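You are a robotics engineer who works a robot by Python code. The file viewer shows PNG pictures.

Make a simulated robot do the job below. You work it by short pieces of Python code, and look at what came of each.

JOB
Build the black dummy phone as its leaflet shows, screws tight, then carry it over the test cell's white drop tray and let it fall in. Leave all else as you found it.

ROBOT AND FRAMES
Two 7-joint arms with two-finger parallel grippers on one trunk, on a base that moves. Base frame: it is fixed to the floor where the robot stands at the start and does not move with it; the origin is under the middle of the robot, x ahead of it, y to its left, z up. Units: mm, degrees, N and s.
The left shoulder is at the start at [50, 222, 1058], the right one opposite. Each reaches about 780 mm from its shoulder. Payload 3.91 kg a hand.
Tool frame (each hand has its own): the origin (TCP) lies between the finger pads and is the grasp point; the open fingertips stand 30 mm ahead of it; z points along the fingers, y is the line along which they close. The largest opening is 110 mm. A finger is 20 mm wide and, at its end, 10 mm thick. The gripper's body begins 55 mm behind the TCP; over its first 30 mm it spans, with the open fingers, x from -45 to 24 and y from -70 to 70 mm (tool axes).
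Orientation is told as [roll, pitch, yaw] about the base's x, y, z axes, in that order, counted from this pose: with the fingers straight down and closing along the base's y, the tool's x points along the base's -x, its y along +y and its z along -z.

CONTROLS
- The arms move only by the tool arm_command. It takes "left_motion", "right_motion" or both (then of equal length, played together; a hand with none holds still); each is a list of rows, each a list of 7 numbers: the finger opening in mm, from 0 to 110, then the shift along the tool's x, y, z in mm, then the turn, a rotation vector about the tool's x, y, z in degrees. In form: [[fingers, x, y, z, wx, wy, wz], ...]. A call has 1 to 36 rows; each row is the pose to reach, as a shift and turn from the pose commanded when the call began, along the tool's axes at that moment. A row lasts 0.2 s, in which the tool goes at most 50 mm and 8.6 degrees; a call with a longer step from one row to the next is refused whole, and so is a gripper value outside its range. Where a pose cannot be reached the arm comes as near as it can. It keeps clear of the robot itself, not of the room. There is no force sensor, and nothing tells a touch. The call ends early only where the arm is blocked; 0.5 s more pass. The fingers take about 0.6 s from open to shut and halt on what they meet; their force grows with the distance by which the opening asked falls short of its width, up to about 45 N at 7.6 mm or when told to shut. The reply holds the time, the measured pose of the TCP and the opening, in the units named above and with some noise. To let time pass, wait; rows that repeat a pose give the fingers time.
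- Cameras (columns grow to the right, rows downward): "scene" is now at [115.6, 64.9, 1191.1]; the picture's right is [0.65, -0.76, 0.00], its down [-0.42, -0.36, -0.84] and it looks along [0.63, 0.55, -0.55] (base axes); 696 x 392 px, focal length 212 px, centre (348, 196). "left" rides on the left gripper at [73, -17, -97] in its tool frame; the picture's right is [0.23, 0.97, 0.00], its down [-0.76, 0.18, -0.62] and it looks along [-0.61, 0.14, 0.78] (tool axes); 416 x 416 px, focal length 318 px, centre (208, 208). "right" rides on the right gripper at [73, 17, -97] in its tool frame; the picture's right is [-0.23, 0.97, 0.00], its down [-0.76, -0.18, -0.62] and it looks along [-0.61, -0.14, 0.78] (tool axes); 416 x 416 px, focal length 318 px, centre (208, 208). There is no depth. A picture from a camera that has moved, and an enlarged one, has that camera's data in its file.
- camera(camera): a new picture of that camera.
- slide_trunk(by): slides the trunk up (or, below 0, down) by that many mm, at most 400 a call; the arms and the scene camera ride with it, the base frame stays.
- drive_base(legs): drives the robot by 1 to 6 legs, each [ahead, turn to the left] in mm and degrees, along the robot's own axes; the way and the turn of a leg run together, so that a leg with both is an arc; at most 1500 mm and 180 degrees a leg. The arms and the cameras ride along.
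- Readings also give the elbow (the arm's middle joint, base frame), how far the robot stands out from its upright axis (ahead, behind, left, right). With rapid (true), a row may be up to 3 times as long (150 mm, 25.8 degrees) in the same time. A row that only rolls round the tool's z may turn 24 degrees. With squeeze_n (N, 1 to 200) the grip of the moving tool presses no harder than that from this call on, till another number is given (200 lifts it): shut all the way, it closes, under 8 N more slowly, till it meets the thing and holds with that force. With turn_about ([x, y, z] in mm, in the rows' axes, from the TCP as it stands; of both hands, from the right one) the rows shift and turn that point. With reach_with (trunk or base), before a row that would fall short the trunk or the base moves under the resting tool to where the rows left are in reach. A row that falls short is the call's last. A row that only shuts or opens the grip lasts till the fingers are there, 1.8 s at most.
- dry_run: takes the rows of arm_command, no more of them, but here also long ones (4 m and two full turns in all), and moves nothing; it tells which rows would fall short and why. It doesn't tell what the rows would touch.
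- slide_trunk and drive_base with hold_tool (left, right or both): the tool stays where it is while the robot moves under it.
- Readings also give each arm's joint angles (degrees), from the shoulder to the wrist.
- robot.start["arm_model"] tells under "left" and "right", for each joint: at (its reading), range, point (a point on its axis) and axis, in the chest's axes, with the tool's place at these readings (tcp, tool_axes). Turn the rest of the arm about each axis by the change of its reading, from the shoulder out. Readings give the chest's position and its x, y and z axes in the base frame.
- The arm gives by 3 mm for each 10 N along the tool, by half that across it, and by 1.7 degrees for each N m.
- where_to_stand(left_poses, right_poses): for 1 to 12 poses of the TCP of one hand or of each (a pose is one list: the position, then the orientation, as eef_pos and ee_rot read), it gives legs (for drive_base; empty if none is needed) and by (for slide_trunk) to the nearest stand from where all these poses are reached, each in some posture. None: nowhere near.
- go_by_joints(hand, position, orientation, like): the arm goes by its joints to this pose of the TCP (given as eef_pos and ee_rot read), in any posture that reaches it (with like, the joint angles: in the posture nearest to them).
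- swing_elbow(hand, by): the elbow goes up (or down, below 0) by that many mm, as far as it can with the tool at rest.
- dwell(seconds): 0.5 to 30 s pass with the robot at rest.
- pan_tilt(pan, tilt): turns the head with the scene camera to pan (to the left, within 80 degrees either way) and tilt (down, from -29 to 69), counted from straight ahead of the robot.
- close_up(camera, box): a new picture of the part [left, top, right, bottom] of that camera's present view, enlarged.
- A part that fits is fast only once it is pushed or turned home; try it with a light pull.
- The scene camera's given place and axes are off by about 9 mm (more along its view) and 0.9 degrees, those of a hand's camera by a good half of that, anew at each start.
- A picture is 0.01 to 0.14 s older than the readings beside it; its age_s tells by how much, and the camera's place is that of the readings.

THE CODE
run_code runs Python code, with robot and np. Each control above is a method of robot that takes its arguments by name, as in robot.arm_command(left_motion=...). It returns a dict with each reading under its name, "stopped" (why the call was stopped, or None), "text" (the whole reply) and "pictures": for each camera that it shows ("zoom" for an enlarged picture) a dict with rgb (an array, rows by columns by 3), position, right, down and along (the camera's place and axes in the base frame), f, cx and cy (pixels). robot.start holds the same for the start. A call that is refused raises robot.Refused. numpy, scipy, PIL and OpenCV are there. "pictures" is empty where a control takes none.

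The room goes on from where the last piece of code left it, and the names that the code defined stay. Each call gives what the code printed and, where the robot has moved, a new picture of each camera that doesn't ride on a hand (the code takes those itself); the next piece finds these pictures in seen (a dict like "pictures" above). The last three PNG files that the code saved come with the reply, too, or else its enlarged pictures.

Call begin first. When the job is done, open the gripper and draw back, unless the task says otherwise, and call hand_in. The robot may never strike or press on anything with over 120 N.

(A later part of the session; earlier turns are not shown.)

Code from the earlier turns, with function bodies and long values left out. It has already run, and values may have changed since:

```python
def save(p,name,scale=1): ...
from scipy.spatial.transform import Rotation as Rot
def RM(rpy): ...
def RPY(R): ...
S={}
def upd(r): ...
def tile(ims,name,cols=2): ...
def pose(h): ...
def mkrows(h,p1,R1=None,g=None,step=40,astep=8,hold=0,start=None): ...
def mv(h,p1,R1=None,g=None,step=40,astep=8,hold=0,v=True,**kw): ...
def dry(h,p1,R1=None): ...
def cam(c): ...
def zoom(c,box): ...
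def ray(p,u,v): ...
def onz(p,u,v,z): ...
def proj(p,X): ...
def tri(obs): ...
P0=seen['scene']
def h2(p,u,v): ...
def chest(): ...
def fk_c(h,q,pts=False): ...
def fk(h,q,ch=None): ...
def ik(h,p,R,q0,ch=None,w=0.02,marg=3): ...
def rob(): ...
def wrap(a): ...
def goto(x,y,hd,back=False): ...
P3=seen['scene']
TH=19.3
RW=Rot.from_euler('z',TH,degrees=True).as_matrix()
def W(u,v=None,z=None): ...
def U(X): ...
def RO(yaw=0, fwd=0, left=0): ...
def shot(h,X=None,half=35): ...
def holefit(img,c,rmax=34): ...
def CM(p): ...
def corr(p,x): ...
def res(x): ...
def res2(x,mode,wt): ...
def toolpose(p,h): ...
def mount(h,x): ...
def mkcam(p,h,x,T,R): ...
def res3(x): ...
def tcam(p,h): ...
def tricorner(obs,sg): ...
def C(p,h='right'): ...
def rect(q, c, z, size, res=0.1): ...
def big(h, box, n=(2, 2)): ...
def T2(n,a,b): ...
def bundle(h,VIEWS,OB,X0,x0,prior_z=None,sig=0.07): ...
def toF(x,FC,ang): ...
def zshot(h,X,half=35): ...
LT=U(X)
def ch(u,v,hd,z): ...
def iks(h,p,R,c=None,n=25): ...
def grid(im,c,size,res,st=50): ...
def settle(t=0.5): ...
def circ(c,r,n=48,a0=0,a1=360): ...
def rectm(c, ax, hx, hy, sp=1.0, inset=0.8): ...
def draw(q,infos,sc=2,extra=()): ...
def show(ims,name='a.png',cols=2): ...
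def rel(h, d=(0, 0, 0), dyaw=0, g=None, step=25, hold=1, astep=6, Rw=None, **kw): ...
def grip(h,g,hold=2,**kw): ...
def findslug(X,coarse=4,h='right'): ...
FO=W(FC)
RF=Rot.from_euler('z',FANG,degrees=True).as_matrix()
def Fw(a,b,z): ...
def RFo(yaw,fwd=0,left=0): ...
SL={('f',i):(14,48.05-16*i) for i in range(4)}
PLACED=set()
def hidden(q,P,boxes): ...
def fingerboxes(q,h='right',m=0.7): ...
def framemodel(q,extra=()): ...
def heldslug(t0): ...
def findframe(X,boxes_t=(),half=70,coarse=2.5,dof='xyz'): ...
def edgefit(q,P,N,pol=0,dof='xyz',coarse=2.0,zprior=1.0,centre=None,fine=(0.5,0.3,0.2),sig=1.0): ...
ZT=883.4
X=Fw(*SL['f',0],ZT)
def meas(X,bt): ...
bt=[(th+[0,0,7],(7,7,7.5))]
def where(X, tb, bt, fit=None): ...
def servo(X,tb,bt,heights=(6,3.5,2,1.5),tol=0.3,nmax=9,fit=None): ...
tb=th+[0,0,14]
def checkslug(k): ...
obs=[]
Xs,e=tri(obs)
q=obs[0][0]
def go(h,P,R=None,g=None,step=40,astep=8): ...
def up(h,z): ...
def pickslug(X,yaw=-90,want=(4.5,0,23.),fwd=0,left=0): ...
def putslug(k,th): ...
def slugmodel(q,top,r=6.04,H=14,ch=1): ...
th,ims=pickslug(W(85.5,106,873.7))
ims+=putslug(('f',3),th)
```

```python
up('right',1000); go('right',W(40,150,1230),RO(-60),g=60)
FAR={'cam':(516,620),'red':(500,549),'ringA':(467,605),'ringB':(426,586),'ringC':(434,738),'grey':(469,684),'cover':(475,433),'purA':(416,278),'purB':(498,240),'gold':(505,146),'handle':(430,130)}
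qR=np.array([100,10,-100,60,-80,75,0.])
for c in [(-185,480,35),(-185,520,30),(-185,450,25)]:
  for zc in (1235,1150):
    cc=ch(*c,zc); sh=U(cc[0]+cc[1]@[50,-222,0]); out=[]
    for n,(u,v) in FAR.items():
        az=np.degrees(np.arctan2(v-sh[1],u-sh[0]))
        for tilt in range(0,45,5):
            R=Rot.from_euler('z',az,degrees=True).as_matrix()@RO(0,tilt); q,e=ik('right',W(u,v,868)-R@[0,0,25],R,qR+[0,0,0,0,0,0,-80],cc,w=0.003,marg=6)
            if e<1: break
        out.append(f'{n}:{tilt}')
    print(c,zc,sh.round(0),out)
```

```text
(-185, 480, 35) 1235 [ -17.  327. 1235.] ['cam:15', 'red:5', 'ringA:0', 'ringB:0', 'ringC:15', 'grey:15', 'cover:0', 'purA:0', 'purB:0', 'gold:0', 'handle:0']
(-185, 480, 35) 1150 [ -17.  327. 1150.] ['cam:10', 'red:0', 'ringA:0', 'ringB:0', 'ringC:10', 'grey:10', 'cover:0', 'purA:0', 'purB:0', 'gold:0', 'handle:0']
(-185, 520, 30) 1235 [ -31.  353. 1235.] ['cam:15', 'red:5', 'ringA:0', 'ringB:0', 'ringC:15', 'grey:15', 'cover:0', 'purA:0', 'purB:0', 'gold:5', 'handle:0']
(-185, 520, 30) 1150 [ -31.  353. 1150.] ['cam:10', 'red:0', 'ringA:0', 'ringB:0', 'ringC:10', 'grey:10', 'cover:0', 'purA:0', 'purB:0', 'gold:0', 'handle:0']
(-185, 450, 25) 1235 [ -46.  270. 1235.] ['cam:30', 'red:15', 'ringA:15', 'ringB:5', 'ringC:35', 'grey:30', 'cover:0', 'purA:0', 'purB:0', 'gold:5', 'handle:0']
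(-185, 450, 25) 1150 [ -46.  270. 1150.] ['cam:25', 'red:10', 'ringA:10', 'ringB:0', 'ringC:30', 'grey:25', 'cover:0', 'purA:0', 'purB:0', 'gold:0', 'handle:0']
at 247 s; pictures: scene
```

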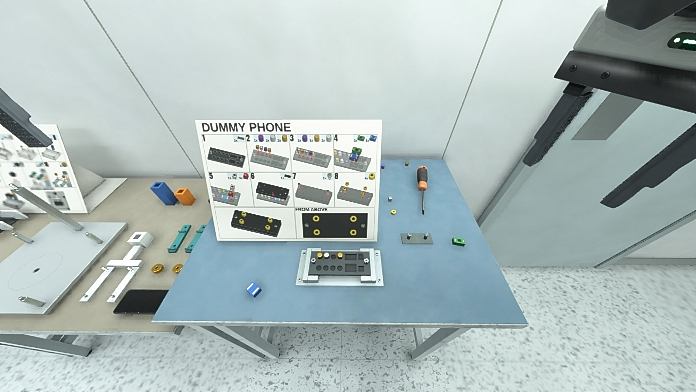

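```python
upd(robot.pan_tilt(pan=55,tilt=35)); settle()
print(S['left_joint angles'])
Pl=W(60,700,1250); Rl=RO(-20)
sol=iks('left',Pl,Rl)
for q,m,el in sol[:8]: print(q.round(0),round(m),el.round(0))
N1=cam('scene'); save(N1,'a.png',2)
```

```text
[-22.5, 101.3, 58.8, 119.2, -61.4, 114.5, -45.9]
[ -1. 122.  24. 115. 128. -95.  14.] 20 [-186.  847. 1403.]
[  3. 127.  17. 115. 132. -90.  10.] 20 [-197.  831. 1426.]
[ -2. 120.  26. 115. 127. -96.  15.] 19 [-183.  850. 1398.]
[ -3. 119.  28. 115. 127. -97.  16.] 18 [-180.  853. 1393.]
[  5. 132.  12. 115. 135. -86.   6.] 15 [-205.  815. 1445.]
[  5. 134.  11. 115. 136. -85.   5.] 13 [-207.  811. 1450.]
[ -15.  112.   44.  115.  122. -104.   21.] 11 [-161.  868. 1359.]
[ 144.   72. -110.  115.  118. -112.   25.] 3 [-138.  875. 1323.]
at 249 s; pictures: scene, a.png
```

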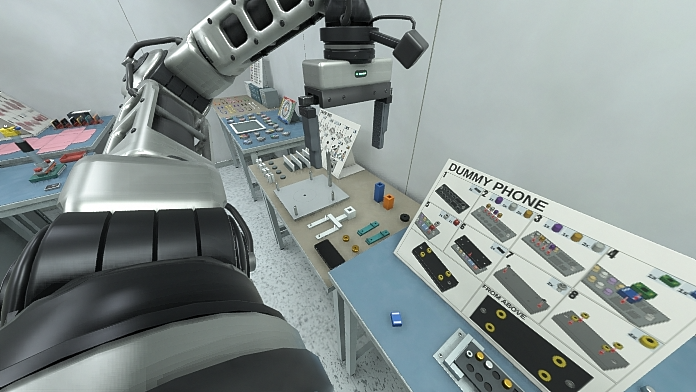

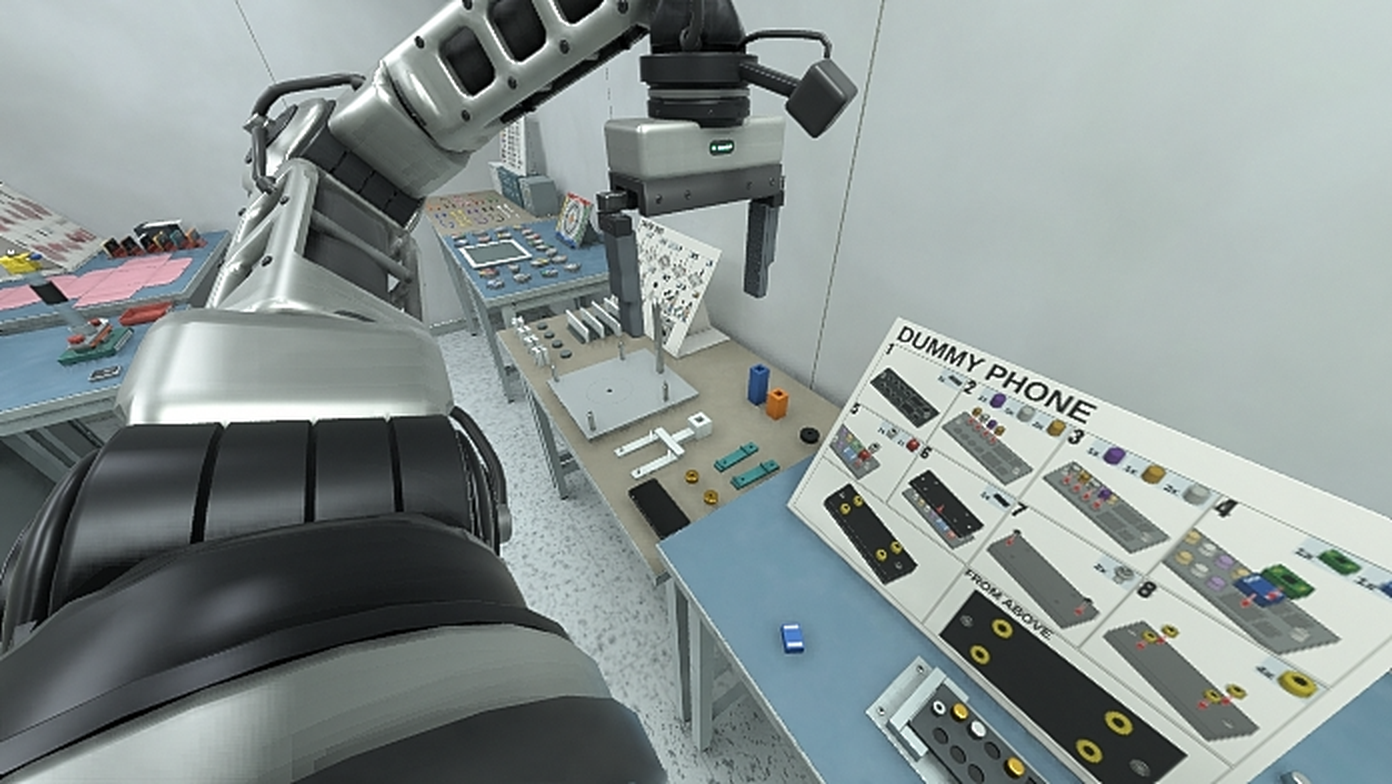

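```python
for z_ in (720,740,760): print(z_,U(onz(N1,656/2,575/2,z_)),U(onz(N1,497/2,334/2,z_)),U(onz(N1,660/2,371/2,z_+8)),U(onz(N1,757/2,402/2,z_)))
upd(robot.pan_tilt(pan=0,tilt=45))
r=upd(robot.drive_base(legs=[[-140,0]])); print(U(S['chest position']),S['robot x, y, heading'])
def RP(x,y,z):
    c,Rc=chest(); P=c+Rc@[x,y,0]; P[2]=z; return P
def RR(yaw=0,fwd=0,left=0): return chest()[1]@RW.T@RO(yaw,fwd,left)
def joints(h,P,R,like):
    r=upd(robot.go_by_joints(hand=h,position=[float(a) for a in P],orientation=[float(a) for a in RPY(R)],like=[float(a) for a in like])); settle(); print(S[h+'_joint angles'],U(S[h+'_eef_pos']))
q,e=ik('left',RP(380,260,1240),RR(90,5),np.array([124,45,-95,100,-60,105,-40.])); print(q,e)
joints('left',RP(380,260,1240),RR(90,5),q)
```

```text
720 [ 14.95 821.02 720.  ] [  34.43 1867.27  720.  ] [ 346.44 1345.46  728.  ] [ 477.57 1082.6   720.  ]
740 [  9.43 809.81 740.  ] [  28.3  1823.94  740.  ] [ 330.54 1317.82  748.  ] [ 457.83 1063.37  740.  ]
760 [  3.9  798.61 760.  ] [  22.18 1780.61  760.  ] [ 314.64 1290.17  768.  ] [ 438.1  1044.13  760.  ]
[-402.15  378.06 1241.3 ] [-5.9, 193.9, 18.7]
[125.81  59.73 -96.03 110.35 -68.01 103.77 -37.51] 0.0033808897512022525
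[122.6, 59.7, -91.9, 109.8, -68.8, 105.6, -37.2] [ -21.54  634.37 1241.6 ]
at 258 s; pictures: scene
```

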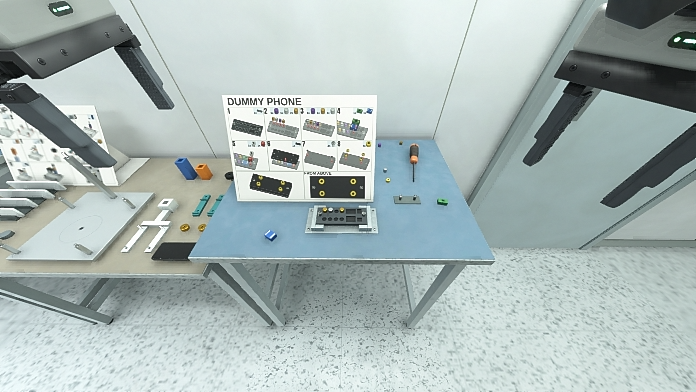

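```python
def hdg(): return np.degrees(np.arctan2(chest()[1][1,0],chest()[1][0,0]))-TH
def stand(u,v,hd,back=False):
    c=U(S['chest position']); d=np.array([u,v])-c[:2]; a=np.degrees(np.arctan2(d[1],d[0])); L=float(np.linalg.norm(d))
    if back: a+=180; L=-L
    legs=[[0,float(wrap(a-hdg()))],[L,0],[0,float(wrap(hd-a))]]
    r=upd(robot.drive_base(legs=legs)); settle(); print(np.round(legs,0).tolist(),U(S['chest position']),round(hdg(),1)); return r
def turn(hd): 
    r=upd(robot.drive_base(legs=[[0,float(wrap(hd-hdg()))]])); settle(); print(U(S['chest position']),round(hdg(),1)); return r
stand(-182,520,-12)
LEAN=30.3
def RLeaf(side):
    return Rot.from_euler('z',-1,degrees=True).as_matrix()@RO(0,-LEAN)@Rot.from_euler('x',side,degrees=True).as_matrix()@Rot.from_euler('z',-90,degrees=True).as_matrix()
for side in(0,15,25):
    R=RLeaf(side); print(side,(R.T@RW).round(2).tolist())
    for dz in(0,50,100):
        q,e=ik('left',W(333,507,1124+dz),R,np.array(S['left_joint angles']),w=0.003); print(dz,q.round(0),round(e,1))
```

```text
[[0.0, 33.0], [262.0, 0.0], [0.0, -45.0]] [-183.41  521.   1240.9 ] -11.6
0 [[-0.02, -1.0, 0.0], [-0.86, 0.02, 0.5], [-0.5, 0.01, -0.86]]
0 [  99.    7. -104.   38.  -53.  112.  -45.] 0.0
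50 [ 112.   -1. -137.   33.  -22.  112.  -54.] 0.0
100 [ 120.   -1. -144.   36.  -14.  112.  -55.] 11.0
15 [[0.11, -0.97, 0.22], [-0.86, 0.02, 0.5], [-0.49, -0.25, -0.83]]
0 [ 95.  18. -91.  51. -55. 103. -38.] 0.0
50 [ 99.  16. -89.  47. -53. 108. -36.] 0.0
100 [107.  13. -96.  41. -45. 112. -38.] 0.0
25 [[0.2, -0.91, 0.36], [-0.86, 0.02, 0.5], [-0.46, -0.41, -0.78]]
0 [ 93.  24. -89.  58. -50.  94. -36.] 0.0
50 [ 98.  23. -87.  56. -48.  99. -34.] 0.0
100 [102.  21. -86.  50. -47. 105. -32.] 0.0
at 264 s; pictures: scene
```

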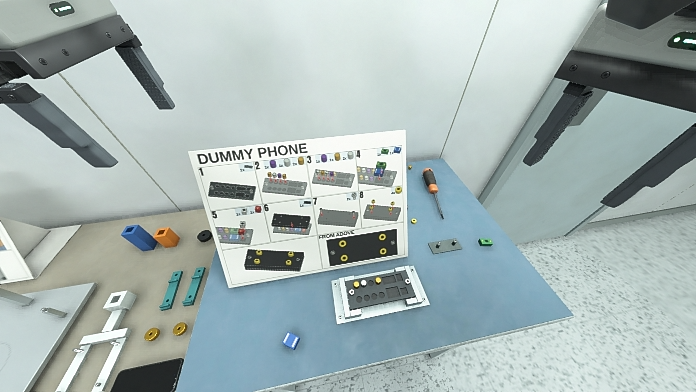

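```python
RL=RLeaf(20); BUP=RW@np.array([np.sin(np.radians(LEAN)),0,np.cos(np.radians(LEAN))]); BN=RL[:,1]
EDGE=W(LT[0]+0.0175*211+1.3,507,LT[2]-0.7)
LEAF0=cam('scene')
dry('left',EDGE+BUP*75,RL)
go('left',EDGE+BUP*75+[0,0,15],RL,g=60); go('left',EDGE+BUP*55,RL); print(S['left_joint angles'],U(S['left_elbow']))
p=shot('left'); q=C(p,'left'); im=draw(q,[],2,[np.array([EDGE+RF[:,1]*t for t in range(-200,201,10)])]); show([im])
```

```text
every row is in reach
[108.8, 8.1, -129.1, 33.0, -17.1, 103.0, -53.0] [ 192.8   695.46 1326.  ]
at 269 s; pictures: scene, a.png
```

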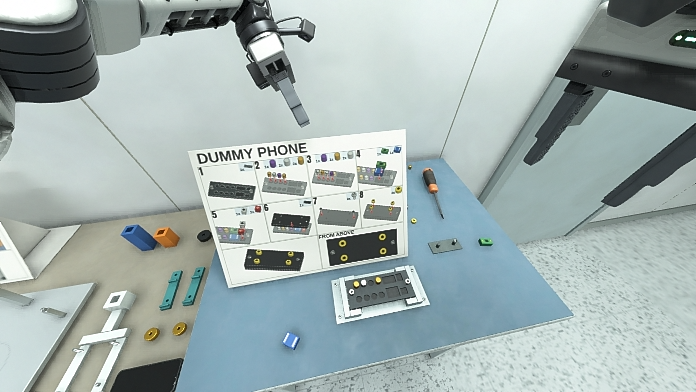

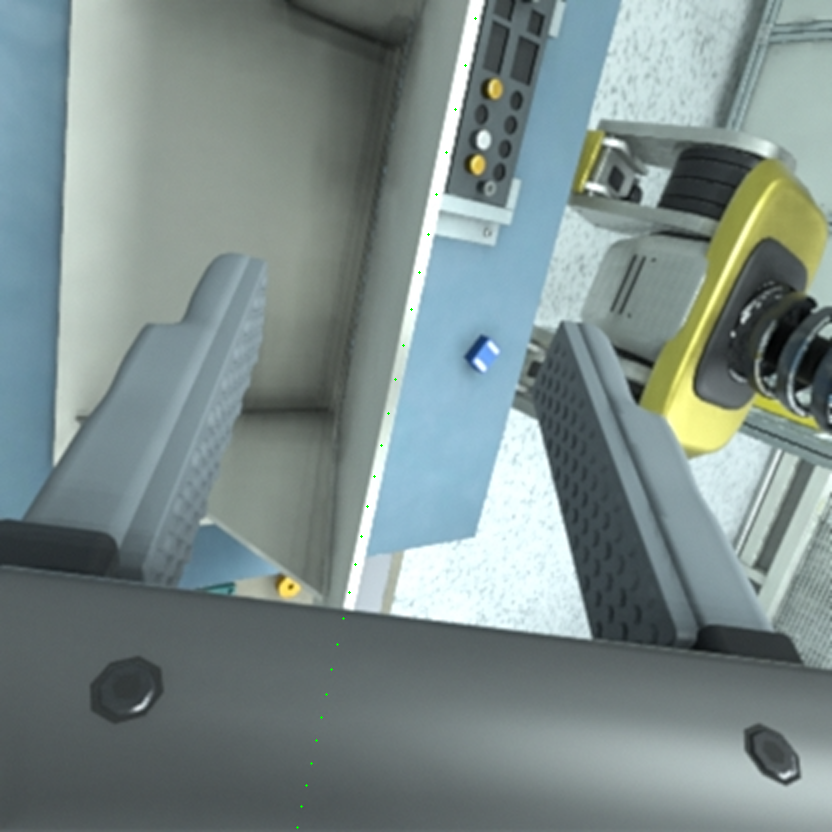

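```python
go('left',EDGE+BUP*10,RL,step=15); go('left',EDGE-BUP*12,RL,g=24,step=8)
p=shot('left'); im1=p['rgb']
print(grip('left',0,3)); settle(); GL=pose('left'); print(U(GL[0]),S['left_ee_rot'])
zb=[200,240,290,300]; z0=zoom('scene',[215,120,425,300])
for i in range(2):
    rel('left',[0,0,4],step=2); settle(); print(U(S['left_eef_pos']),S['left_ee_rot'],S['left_opening'])
z1=zoom('scene',[215,120,425,300])
show([im1,shot('left')['rgb'],z0['rgb'],z1['rgb']])
```

```text
2.8
[ 328.42  505.78 1113.  ] [31.6, 17.3, 118.9]
[ 327.53  507.15 1116.2 ] [31.2, 17.3, 118.8] 2.8
[ 328.05  506.22 1120.2 ] [31.2, 17.3, 118.8] 2.8
at 277 s; pictures: scene, a.png
```

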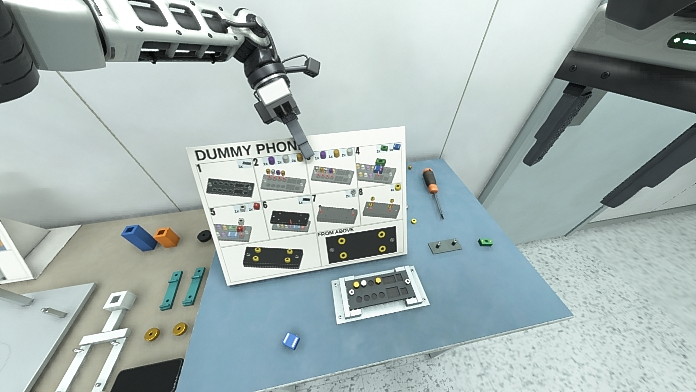

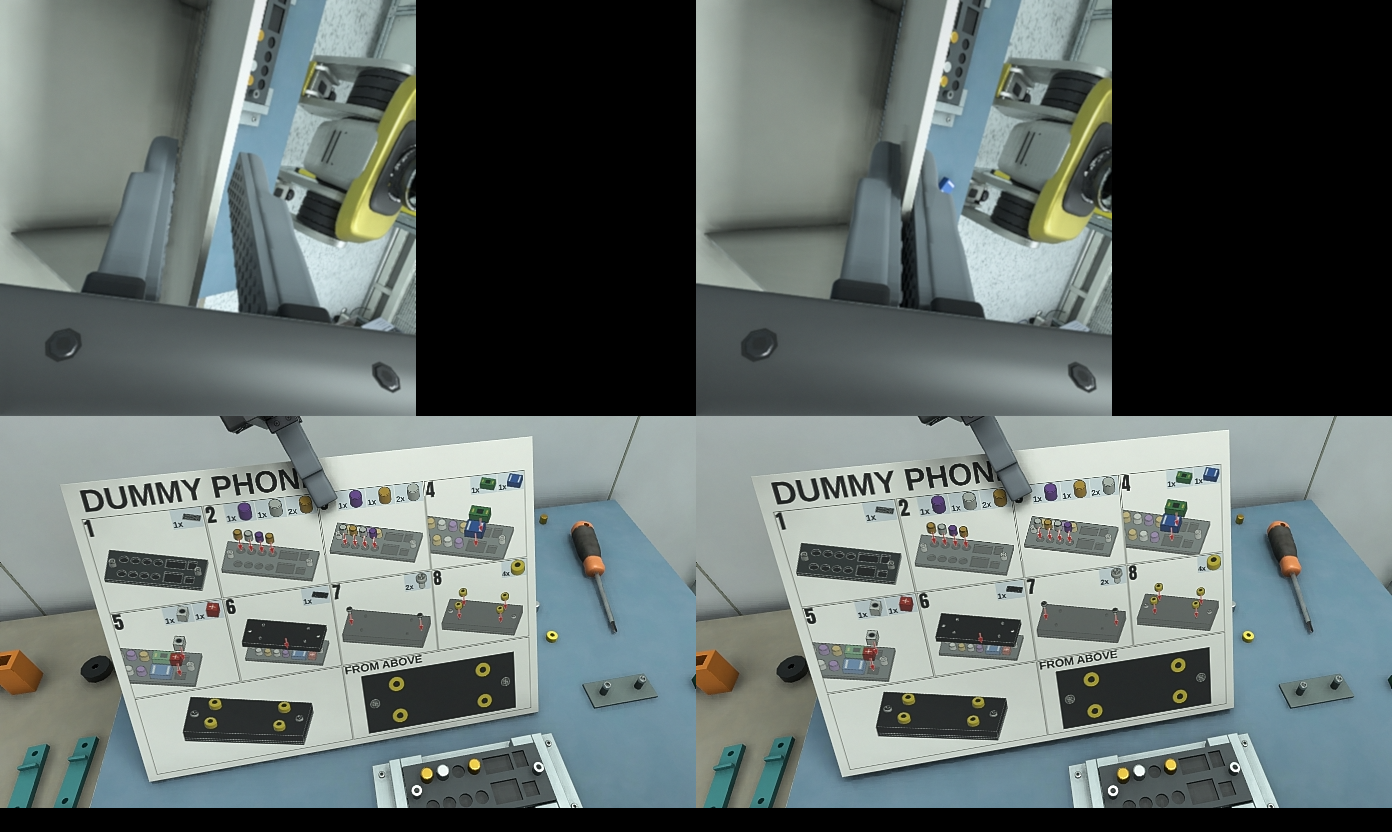

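```python
go('left',GL[0]+[0,0,60],GL[1],step=12); print(U(S['left_eef_pos']),S['left_joint angles'])
Rc=Rot.from_rotvec(RW@[0,-12,0],degrees=True).as_matrix()@GL[1]; print(Rc[:,2]@RW)
Pc=RP(440,310,1225); dry('left',Pc,Rc)
print(ik('left',Pc,Rc,np.array(S['left_joint angles']),w=0.003))
```

```text
[ 329.73  506.17 1172.7 ] [112.9, 17.2, -122.0, 53.8, -23.1, 93.9, -45.5]
[-0.29 -0.34 -0.89]
every row is in reach
(array([ 132.06,   52.39, -126.61,   76.02,  -39.99,  100.02,  -55.91]), np.float64(0.0002057369329258195))
at 279 s; pictures: scene
```

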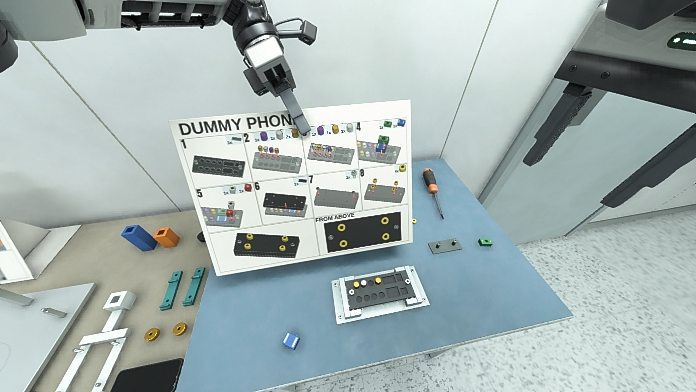

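```python
go('left',Pc,Rc,step=20,astep=2); print(S['left_joint angles'],S['left_opening'])
turn(12); a=cam('scene')['rgb']
turn(34); print(U(S['left_eef_pos']),S['left_opening'])
upd(robot.pan_tilt(pan=-25,tilt=45)); settle(); show([a])
```

```text
[129.7, 53.0, -123.0, 75.4, -41.4, 101.3, -55.3] 2.8
[-183.91  521.7  1242.4 ] 12.4
[-183.91  521.7  1242.4 ] 34.0
[   9.18 1024.65 1225.7 ] 2.8
at 289 s; pictures: scene, a.png
```

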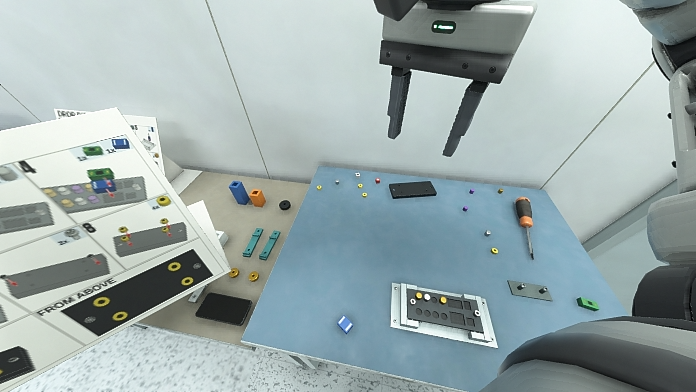

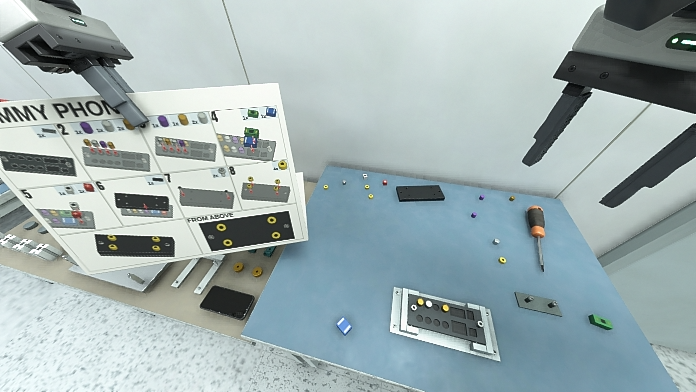

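```python
go('right',W(300,480,1120),RO(0,0)); print(S['right_joint angles'])
go('right',W(370,620,1060),RO(10,0)); print(S['right_joint angles'])
f1=big('right',[0,0,416,277.33],(3,2)); save(f1,'a.png')
go('right',W(370,440,1060),RO(10,0)); print(S['right_joint angles'])
f2=big('right',[0,0,416,277.33],(3,2)); save(f2,'b.png')
```

```text
[95.9, 70.2, -82.4, 116.0, -82.4, 101.0, -99.4]
[90.8, 41.5, -89.2, 83.2, -89.4, 91.4, -114.2]
[89.3, 74.1, -87.2, 103.8, -89.6, 92.0, -126.1]
at 296 s; pictures: scene, a.png, b.png
```

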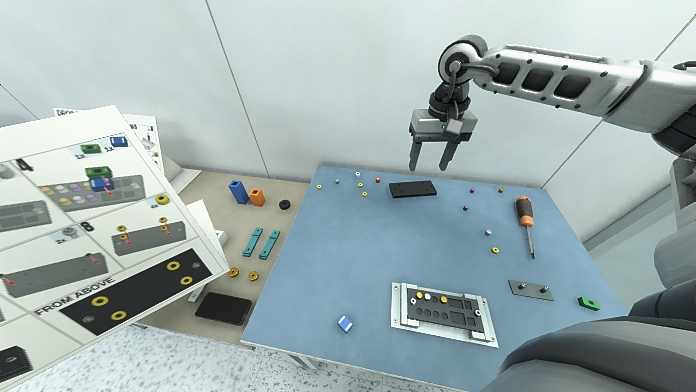

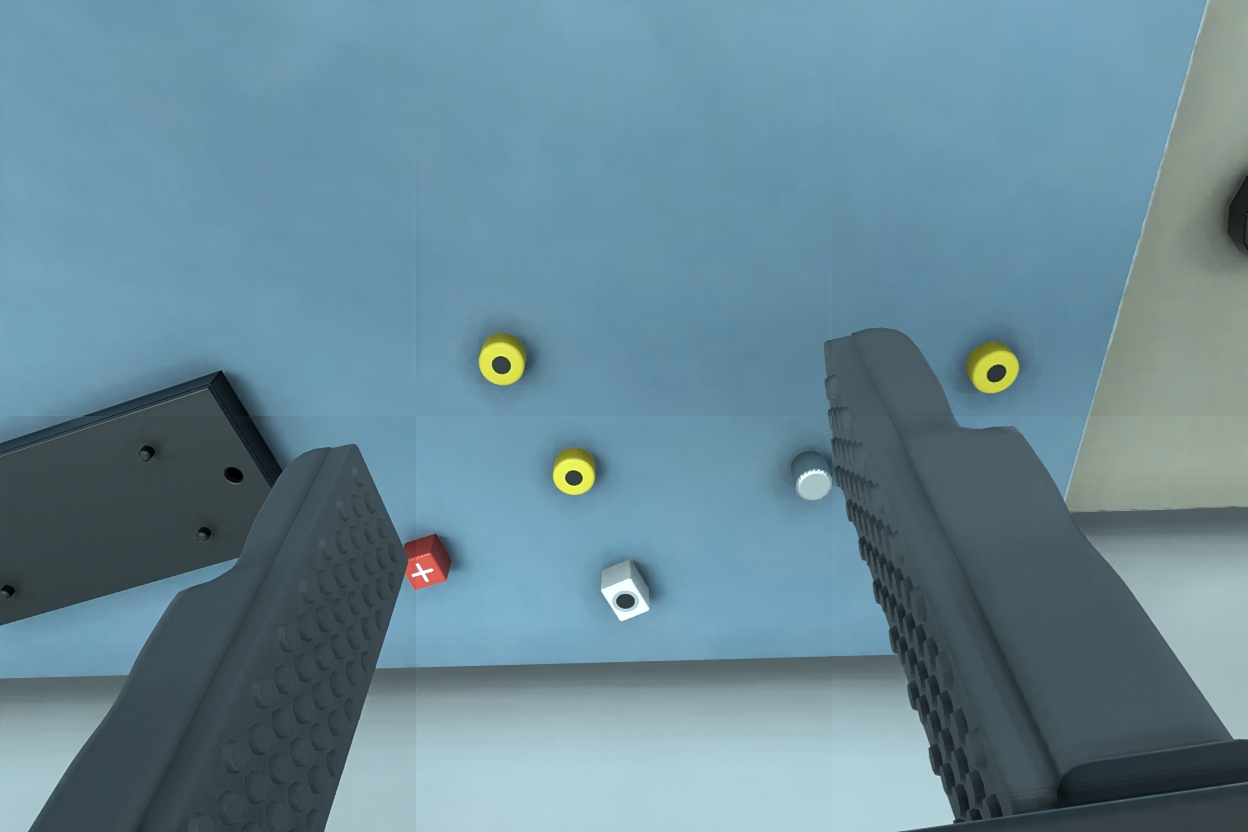

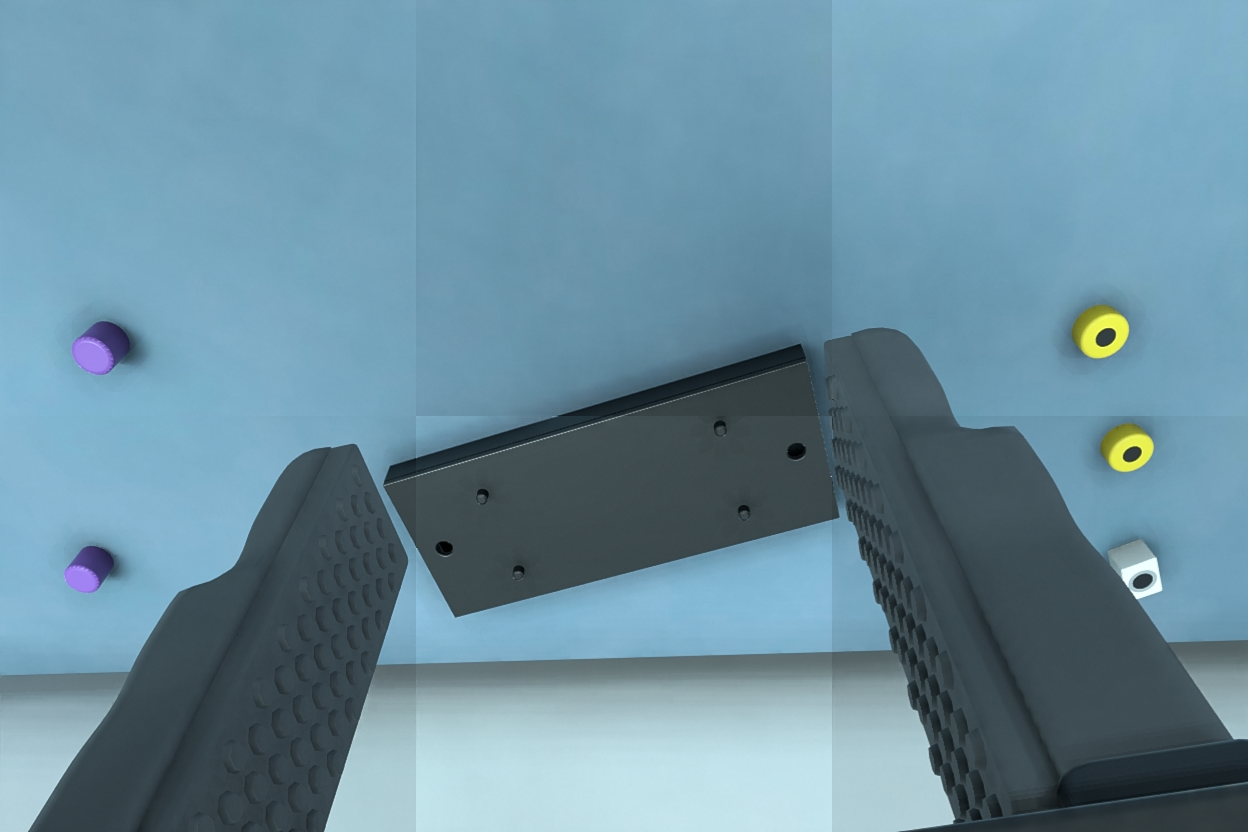

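```python
q1,q2=C(f1),C(f2)
for n,a,b in [('ringB',(501,365),(1105.5,337)),('ringA',(574,478),(1131.5,454)),('cam',(625.5,600.5),(1143,580.5)),('hole',(233.5,475),(796.5,451.5)),('corner',(209.5,386),(806,361.5)),('cornerlow',(221,371),(801,345)),('peg',(145.5,456),(720.5,430.5))]:
    X,e=tri([(q1,*a),(q2,*b)]); print(n,U(X),e)
for n,q,p_,z_ in [('ringC',q1,(996.5,373),867.5),('grey',q1,(814,485),873.5),('red',q1,(422.5,573),873.5),('camc1',q1,(601,590),873.5),('camc2',q1,(631,578),873.5),('camc3',q1,(650,609),873.5),('camc4',q1,(621,621),873.5),('redc',q1,(432,553),873.5),('redc',q1,(446,581),873.5),('redc',q1,(415,590),873.5),('purA',q2,(92,356),873.5),('purB',q2,(82,578),873.5),('c1',q2,(384,485),872.5),('c2',q2,(806,361.5),872.5),('c3',q2,(838.5,517),872.5),('c4',q2,(455.5,617),872.5),('h1',q2,(444,548.5),872.5),('h2',q2,(796.5,451.5),872.5),('edge',q2,(600,658),859.5)]:
    print(n,U(onz(q,*p_,z_)))
def vline(obs):
    A=[];b=[]
    for p,u,v in obs:
        o,d=ray(p,u,v); n=np.array([-d[1],d[0]]); n/=np.linalg.norm(n); A.append(n); b.append(n@o[:2])
    x=np.linalg.lstsq(np.array(A),np.array(b),rcond=None)[0]; return U(np.r_[x,0])
sc=seen['scene']
print('seam',vline([(P3,135,87),(sc,238,90),(P0,217,60)]),vline([(P3,472,78),(P0,470,80),(sc,600,125)]))
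```

```text
ringB [424.   582.9  868.72] [0.14, 0.14]
ringA [464.41 601.7  868.22] [0.13, 0.13]
cam [511.79 616.27 873.72] [0.04, 0.04]
hole [454.71 492.17 873.56] [0.08, 0.08]
corner [425.05 493.51 872.07] [0.21, 0.21]
cornerlow [424.6  493.52 861.32] [0.06, 0.06]
peg [444.93 467.77 876.17] [0.28, 0.28]
ringC [435.08 734.25 867.5 ]
grey [468.16 679.97 873.5 ]
red [496.45 546.16 873.5 ]
camc1 [506.93 607.85 873.5 ]
camc2 [502.27 618.69 873.5 ]
camc3 [516.25 624.83 873.5 ]
camc4 [521.2  614.14 873.5 ]
redc [488.28 550.97 873.5 ]
redc [500.28 553.77 873.5 ]
redc [503.61 542.15 873.5 ]
purA [411.5  280.87 873.5 ]
purB [491.04 244.69 873.5 ]
c1 [460.27 358.18 872.5 ]
c2 [425.09 493.45 872.5 ]
c3 [480.58 507.81 872.5 ]
c4 [516.02 372.55 872.5 ]
h1 [486.12 373.52 872.5 ]
h2 [455.19 492.35 872.5 ]
edge [549.4  422.54 859.5 ]
seam [534.57 972.97   0.  ] [549.51   1.83   0.  ]
at 296 s; pictures: none, as the robot has not moved
```

```python
ZTAB=859.7
def RA(yaw,tilt=0): return Rot.from_euler('z',yaw,degrees=True).as_matrix()@RO(0,tilt)
def m_ring(q,top,ang=0):
    P1,N1=circ(top-[0,0,0.4],7.0,48); P2,N2=circ(top,3.0,24); d=q['position']-top; k=(N1@d)<0.2*np.linalg.norm(d[:2])
    return np.r_[P1[k],P2],np.r_[N1[k],N2]
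def m_slug(q,top,ang=0): return slugmodel(q,top)
def m_box(hx,hy,H=14):
    def f(q,top,ang):
        P1,N1=rectm(top,ang,hx,hy,0.7); P2,N2=rectm(top-[0,0,H],ang,hx,hy,1.0); d=q['position']-P2; k=(d*N2).sum(1)/np.linalg.norm(d,axis=1)>0.12
        return np.r_[P1,P2[k]],np.r_[N1,N2[k]]
    return f
def findpart(X,model,ang=None,coarse=4,half=40,zp=0.4,occl=True):
    q=C(zshot('right',X-[0,0,4],half)); P,N=model(q,X,ang or 0)
    if occl: k=~hidden(q,P,fingerboxes(q)); P,N=P[k],N[k]
    x,I=edgefit(q,P,N,dof='xyz' if ang is None else 'xyzw',coarse=coarse,zprior=zp,centre=X); top=X+x[:3]
    t=q['R'].T@(top-q['T']); a=None if ang is None else ang+x[3]
    print('  part',U(top),None if a is None else round(a-TH,2),'tool',t,I['rms'],I['n'],'/',I['of']); return top,a,t,q,I
def fusedT(h='right'): return C(shot(h),h)['T']
def pick(X,model,yaw,tilt,want,width,ang=None,extra=14,half=40):
    want=np.array(want,float); R=RA(yaw,tilt); X=np.array(X,float)
    assert go('right',X+[0,0,80]-R@want,R,g=width+extra+10)<6
    assert go('right',X+[0,0,28]-R@want,R)<6
    top,a,t,q,I=findpart(X,model,ang,5,half); assert I['rms']<0.12 and I['n']>0.6*I['of']
    dy=0 if ang is None else float(a-ang); Rn=Rot.from_euler('z',dy,degrees=True).as_matrix()@q['R']
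    rel('right',top-Rn@want-q['T']+[0,0,9],dyaw=dy,g=width+extra,step=10); settle()
    top,a,t,q,I=findpart(top,model,a,2,half); assert I['rms']<0.12 and I['n']>0.6*I['of']
    rel('right',q['R']@(t-want),step=5); settle()
    top,a,t,q,I=findpart(top,model,a,2,half); ims=[draw(q,[I],1)]; da=None if a is None else a-np.degrees(np.arctan2(-q['R'][0,1],q['R'][1,1]))
    o=grip('right',0,3); print('opening',o,'angle in hand',da); rel('right',[0,0,30],step=15); settle(); assert width-4<o<width+1
    T,R=pose('right'); ims.append(zshot('right',T+R@(t+[0,0,4]),half)['rgb']); t[1]=0
    return t,ims
def setdown(t,H,uv,yaw,tilt,width,zc=1000):
    R=RA(yaw,tilt); X=W(uv[0],uv[1],ZTAB+H); up('right',zc); P=X-R@t
    assert go('right',np.r_[P[:2],zc],R)<6
    assert go('right',P+[0,0,12],R,step=25)<5
    rel('right',P-fusedT()+[0,0,3],step=5); settle(); rel('right',[0,0,(P-fusedT())[2]-0.6],step=2); settle(); print('down',fusedT()-P)
    grip('right',width+10,3); rel('right',[0,0,30],step=10); settle(); im=zshot('right',X,50)['rgb']; up('right',zc); return [im]
SPOT={}
t,ims=pick(W(424,582.9,868),m_ring,10,0,(0,0,24.3),14)
show(ims)
```

```text
part [425.49 582.65 866.01] None tool [ 1.04 -1.61 56.82] 0.051 51 / 52
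  part [426.49 581.69 866.14] None tool [ 0.01  1.63 33.35] 0.05 50 / 51
  part [425.8  582.87 865.74] None tool [-0.84  0.38 24.8 ] 0.054 51 / 51
opening 12.6 angle in hand None
at 305 s; pictures: scene, a.png
```

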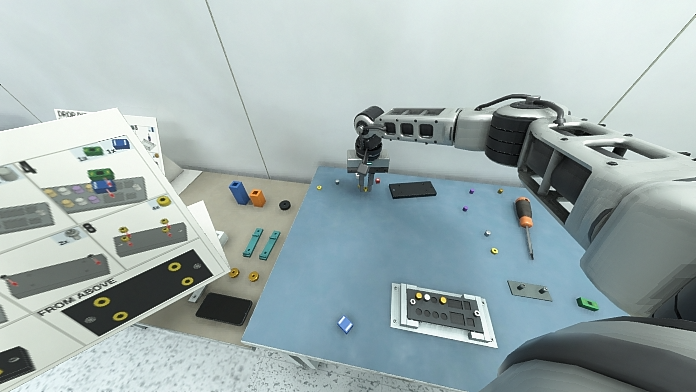

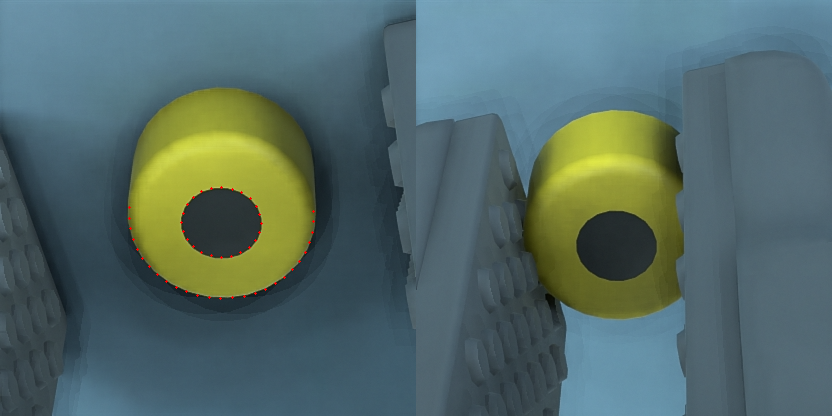

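```python
def m_ring(q,top,ang=0):
    P1,N1=circ(top-[0,0,0.6],6.86,48); P2,N2=circ(top,2.95,24); d=q['position']-top; k=(N1@d)<0.1*np.linalg.norm(d[:2])
    return np.r_[P1[k],P2],np.r_[N1[k],N2]
up('right',1000); dry('right',W(30,45,1000),RA(-60)); print(ik('right',W(30,45,891),RA(-60),np.array(S['right_joint angles']),w=0.003),ik('right',W(30,135,891),RA(-60),np.array(S['right_joint angles']),w=0.003))
go('right',W(300,200,1010),RA(-30)); print(S['right_joint angles'],U(S['right_elbow']))
dry('right',W(30,45,1000),RA(-60))
```

```text
right hand would fall short: row 7 (row 7: joint 2, 7 at its end (1 is at the shoulder); short by 45.0 mm and 5.0 degrees; another posture of the arm reaches the last pose; with reach_with the robot looks for a place from which the rows are in reach)
(array([  23.15,  118.95, -130.69,  111.75, -112.18,  -14.16,  -82.07]), np.float64(0.0013557110800193938)) (array([  51.2 ,  135.55, -135.81,  129.69, -132.29,   17.99,  -73.98]), np.float64(0.02924687813900408))
[83.4, 115.8, -94.3, 112.1, -91.3, 79.1, -120.0] [  46.39   73.18 1254.5 ]
right hand would fall short: row 4 (row 4: joint 2, 7 at its end (1 is at the shoulder); short by 25.0 mm and 2.0 degrees; another posture of the arm reaches the last pose; with reach_with the robot looks for a place from which the rows are in reach)
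at 309 s; pictures: scene
```

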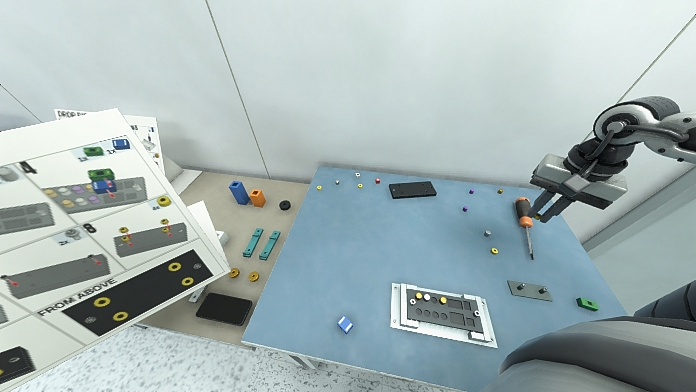

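```python
print('blue',U(onz(seen['scene'],345,323,873)),'frame check',U(onz(seen['scene'],413,301,893)))
go('right',W(300,480,1000),RA(10))
ims=setdown(t,6.05,(120,735),30,0,14,zc=970); SPOT['ring1']=(120,735); print(S['right_joint angles']); show(ims)
```

```text
blue [ 58.19 582.72 873.  ] frame check [115.03 449.76 893.  ]
down [ 0.28  0.31 -0.17]
[80.3, 14.8, -94.9, 101.9, -100.7, 84.9, -88.4]
at 325 s; pictures: scene, a.png
```

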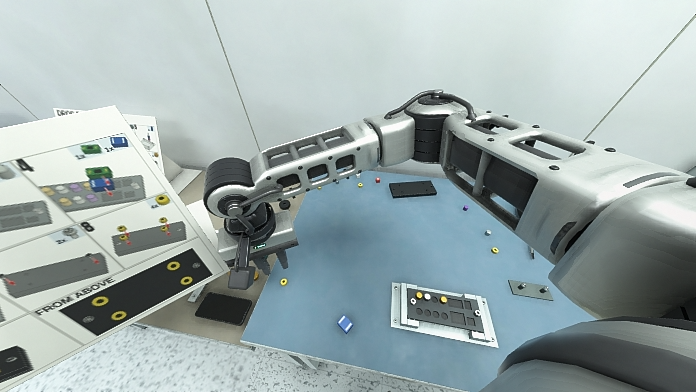

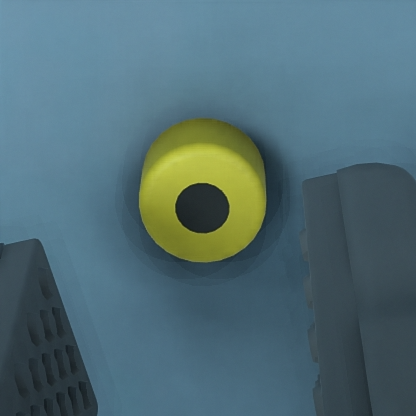

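```python
T,R=pose('left'); go('left',T+RW@[-60,60,0],R,step=20); print(U(S['left_eef_pos']),S['left_joint angles'])
def fetch(name,X,model,yaw,tilt,want,width,uv,yaw2,ang=None,zc=975,half=40):
    up('right',zc+20)
    t,ims=pick(X,model,yaw,tilt,want,width,ang,half=half); H=LASTTOP[0]-ZTAB
    ims+=setdown(t,H,uv,yaw2,tilt,width,zc=zc); SPOT[name]=uv; return ims
LASTTOP=[0]
_fp=findpart
def findpart(*a,**k):
    r=_fp(*a,**k); LASTTOP[0]=r[0][2]; return r
ims=fetch('ring2',W(464.4,601.7,867.7),m_ring,10,0,(0,0,24.5),14,(75,735),30)
show(ims,cols=3)
```

```text
[ -50.34 1083.43 1227.7 ] [131.0, 58.9, -124.1, 67.7, -46.6, 110.0, -65.3]
  part [464.81 601.57 868.52] None tool [ 0.27 -1.34 51.59] 0.02 50 / 50
  part [464.29 601.79 868.54] None tool [-0.94  0.62 32.97] 0.024 49 / 49
  part [464.51 602.23 868.96] None tool [-0.86 -0.4  25.08] 0.022 50 / 50
opening 12.3 angle in hand None
down [0.47 0.44 0.94]
at 351 s; pictures: scene, a.png
```

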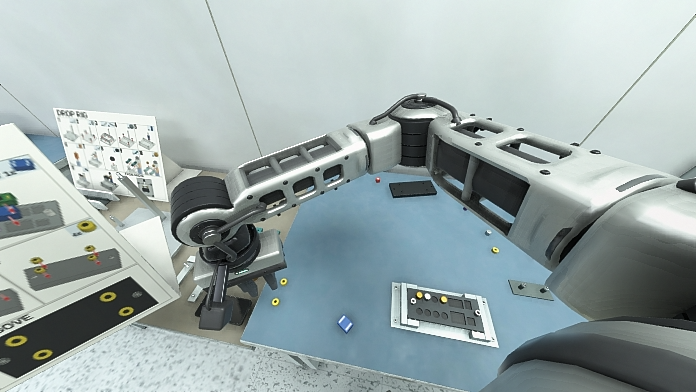

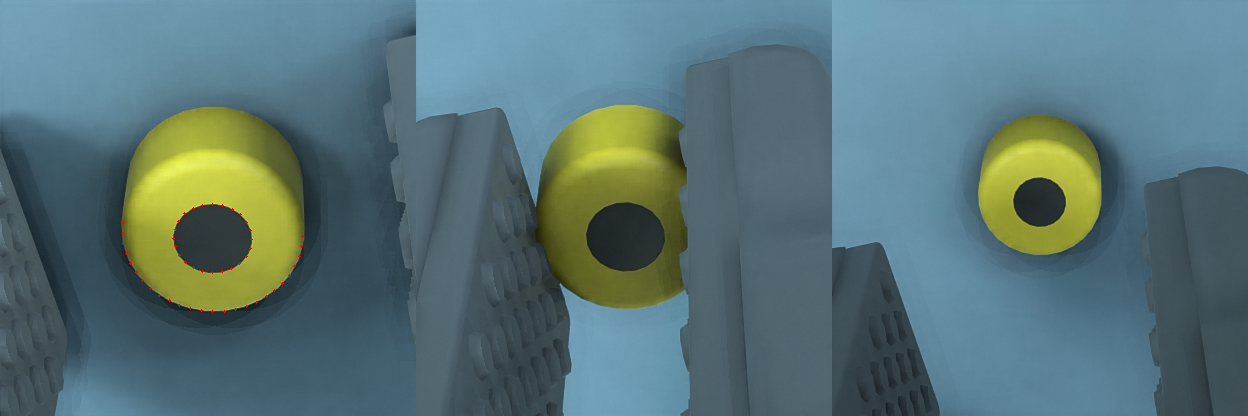

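```python
for X_,yw in((W(435,734.3,868.3),35),(W(468.2,680,873.7),30)):
    R=RA(yw,15); print(ik('right',X_-R@[4,0,25],R,np.array(S['right_joint angles']),w=0.003))
ims=fetch('ring3',W(435,734.3,868.3),m_ring,35,15,(4,0,25),14,(120,695),35)
ims+=fetch('grey1',W(468.2,680,873.7),m_slug,30,15,(3,0,22),12,(120,655),30)
show(ims,cols=3)
```

```text
(array([  74.73,   16.41,  -94.36,   44.6 , -102.47,   60.51, -148.38]), np.float64(0.0008017185959276911))
(array([  75.09,   24.44,  -93.81,   48.52, -102.06,   60.64, -147.62]), np.float64(0.0006943887152740059))
  part [435.54 735.17 868.08] None tool [ 9.67 -2.45 52.32] 0.024 50 / 50
  part [435.19 734.13 868.08] None tool [ 5.24  1.56 33.73] 0.019 49 / 49
  part [435.31 735.33 868.2 ] None tool [ 4.93 -0.03 25.14] 0.017 50 / 50
opening 12.7 angle in hand None
down [-0.27  0.59 -0.23]
  part [469.45 679.89 872.82] None tool [ 9.93 -1.63 52.49] 0.054 62 / 64
  part [470.16 680.   873.83] None tool [ 5.45  0.28 30.51] 0.046 64 / 64
  part [468.39 680.44 873.98] None tool [ 2.65  1.16 21.67] 0.05 62 / 64
opening 10.6 angle in hand None
down [ 1.79 -1.46 -0.1 ]
at 400 s; pictures: scene, a.png
```

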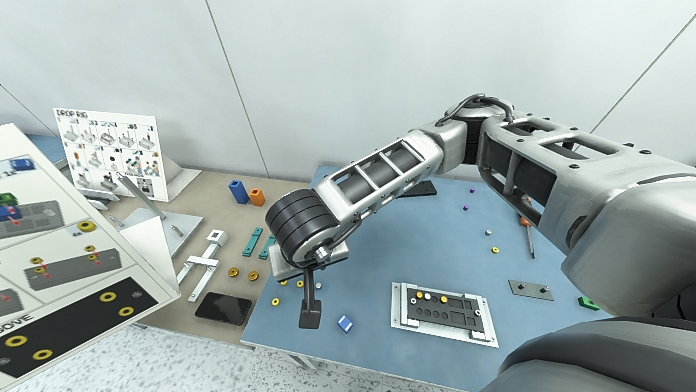

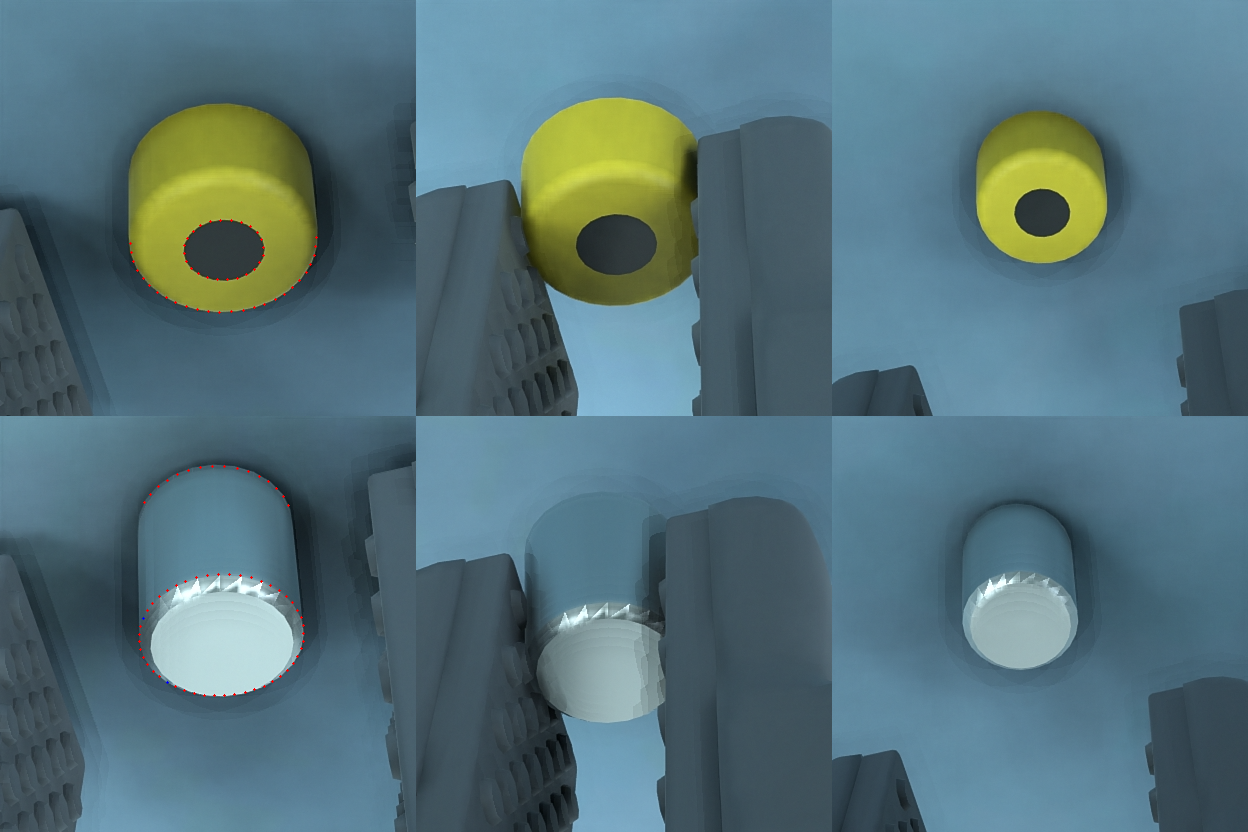

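```python
Xr=W(496.5,546.2,873.7); Xc=W(511.8,616.3,873.7); ims=[]
up('right',1000)
for X_,yw,hx,hy,tl in((Xr,13,6.4,6.4,25),(Xc,23.7,7.9,5.9,30)):
    R=RA(yw,tl); go('right',X_+[0,0,70]-R@[1,0,23],R,g=40); go('right',X_+[0,0,35]-R@[1,0,23],R)
    top,a,t,q,I=findpart(X_,m_box(hx,hy),TH+yw,4,35,zp=0.1); ims.append(draw(q,[I],2)); print(S['right_joint angles'])
show(ims)
```

```text
part [495.16 545.74 873.7 ] 16.74 tool [17.84  0.73 54.64] 0.032 74 / 80
[75.4, 51.8, -94.8, 79.4, -118.8, 57.3, -120.3]
  part [511.69 616.7  873.71] 23.84 tool [19.86 -0.12 52.66] 0.017 75 / 83
[74.8, 42.2, -94.0, 69.7, -119.5, 50.8, -129.6]
at 409 s; pictures: scene, a.png
```

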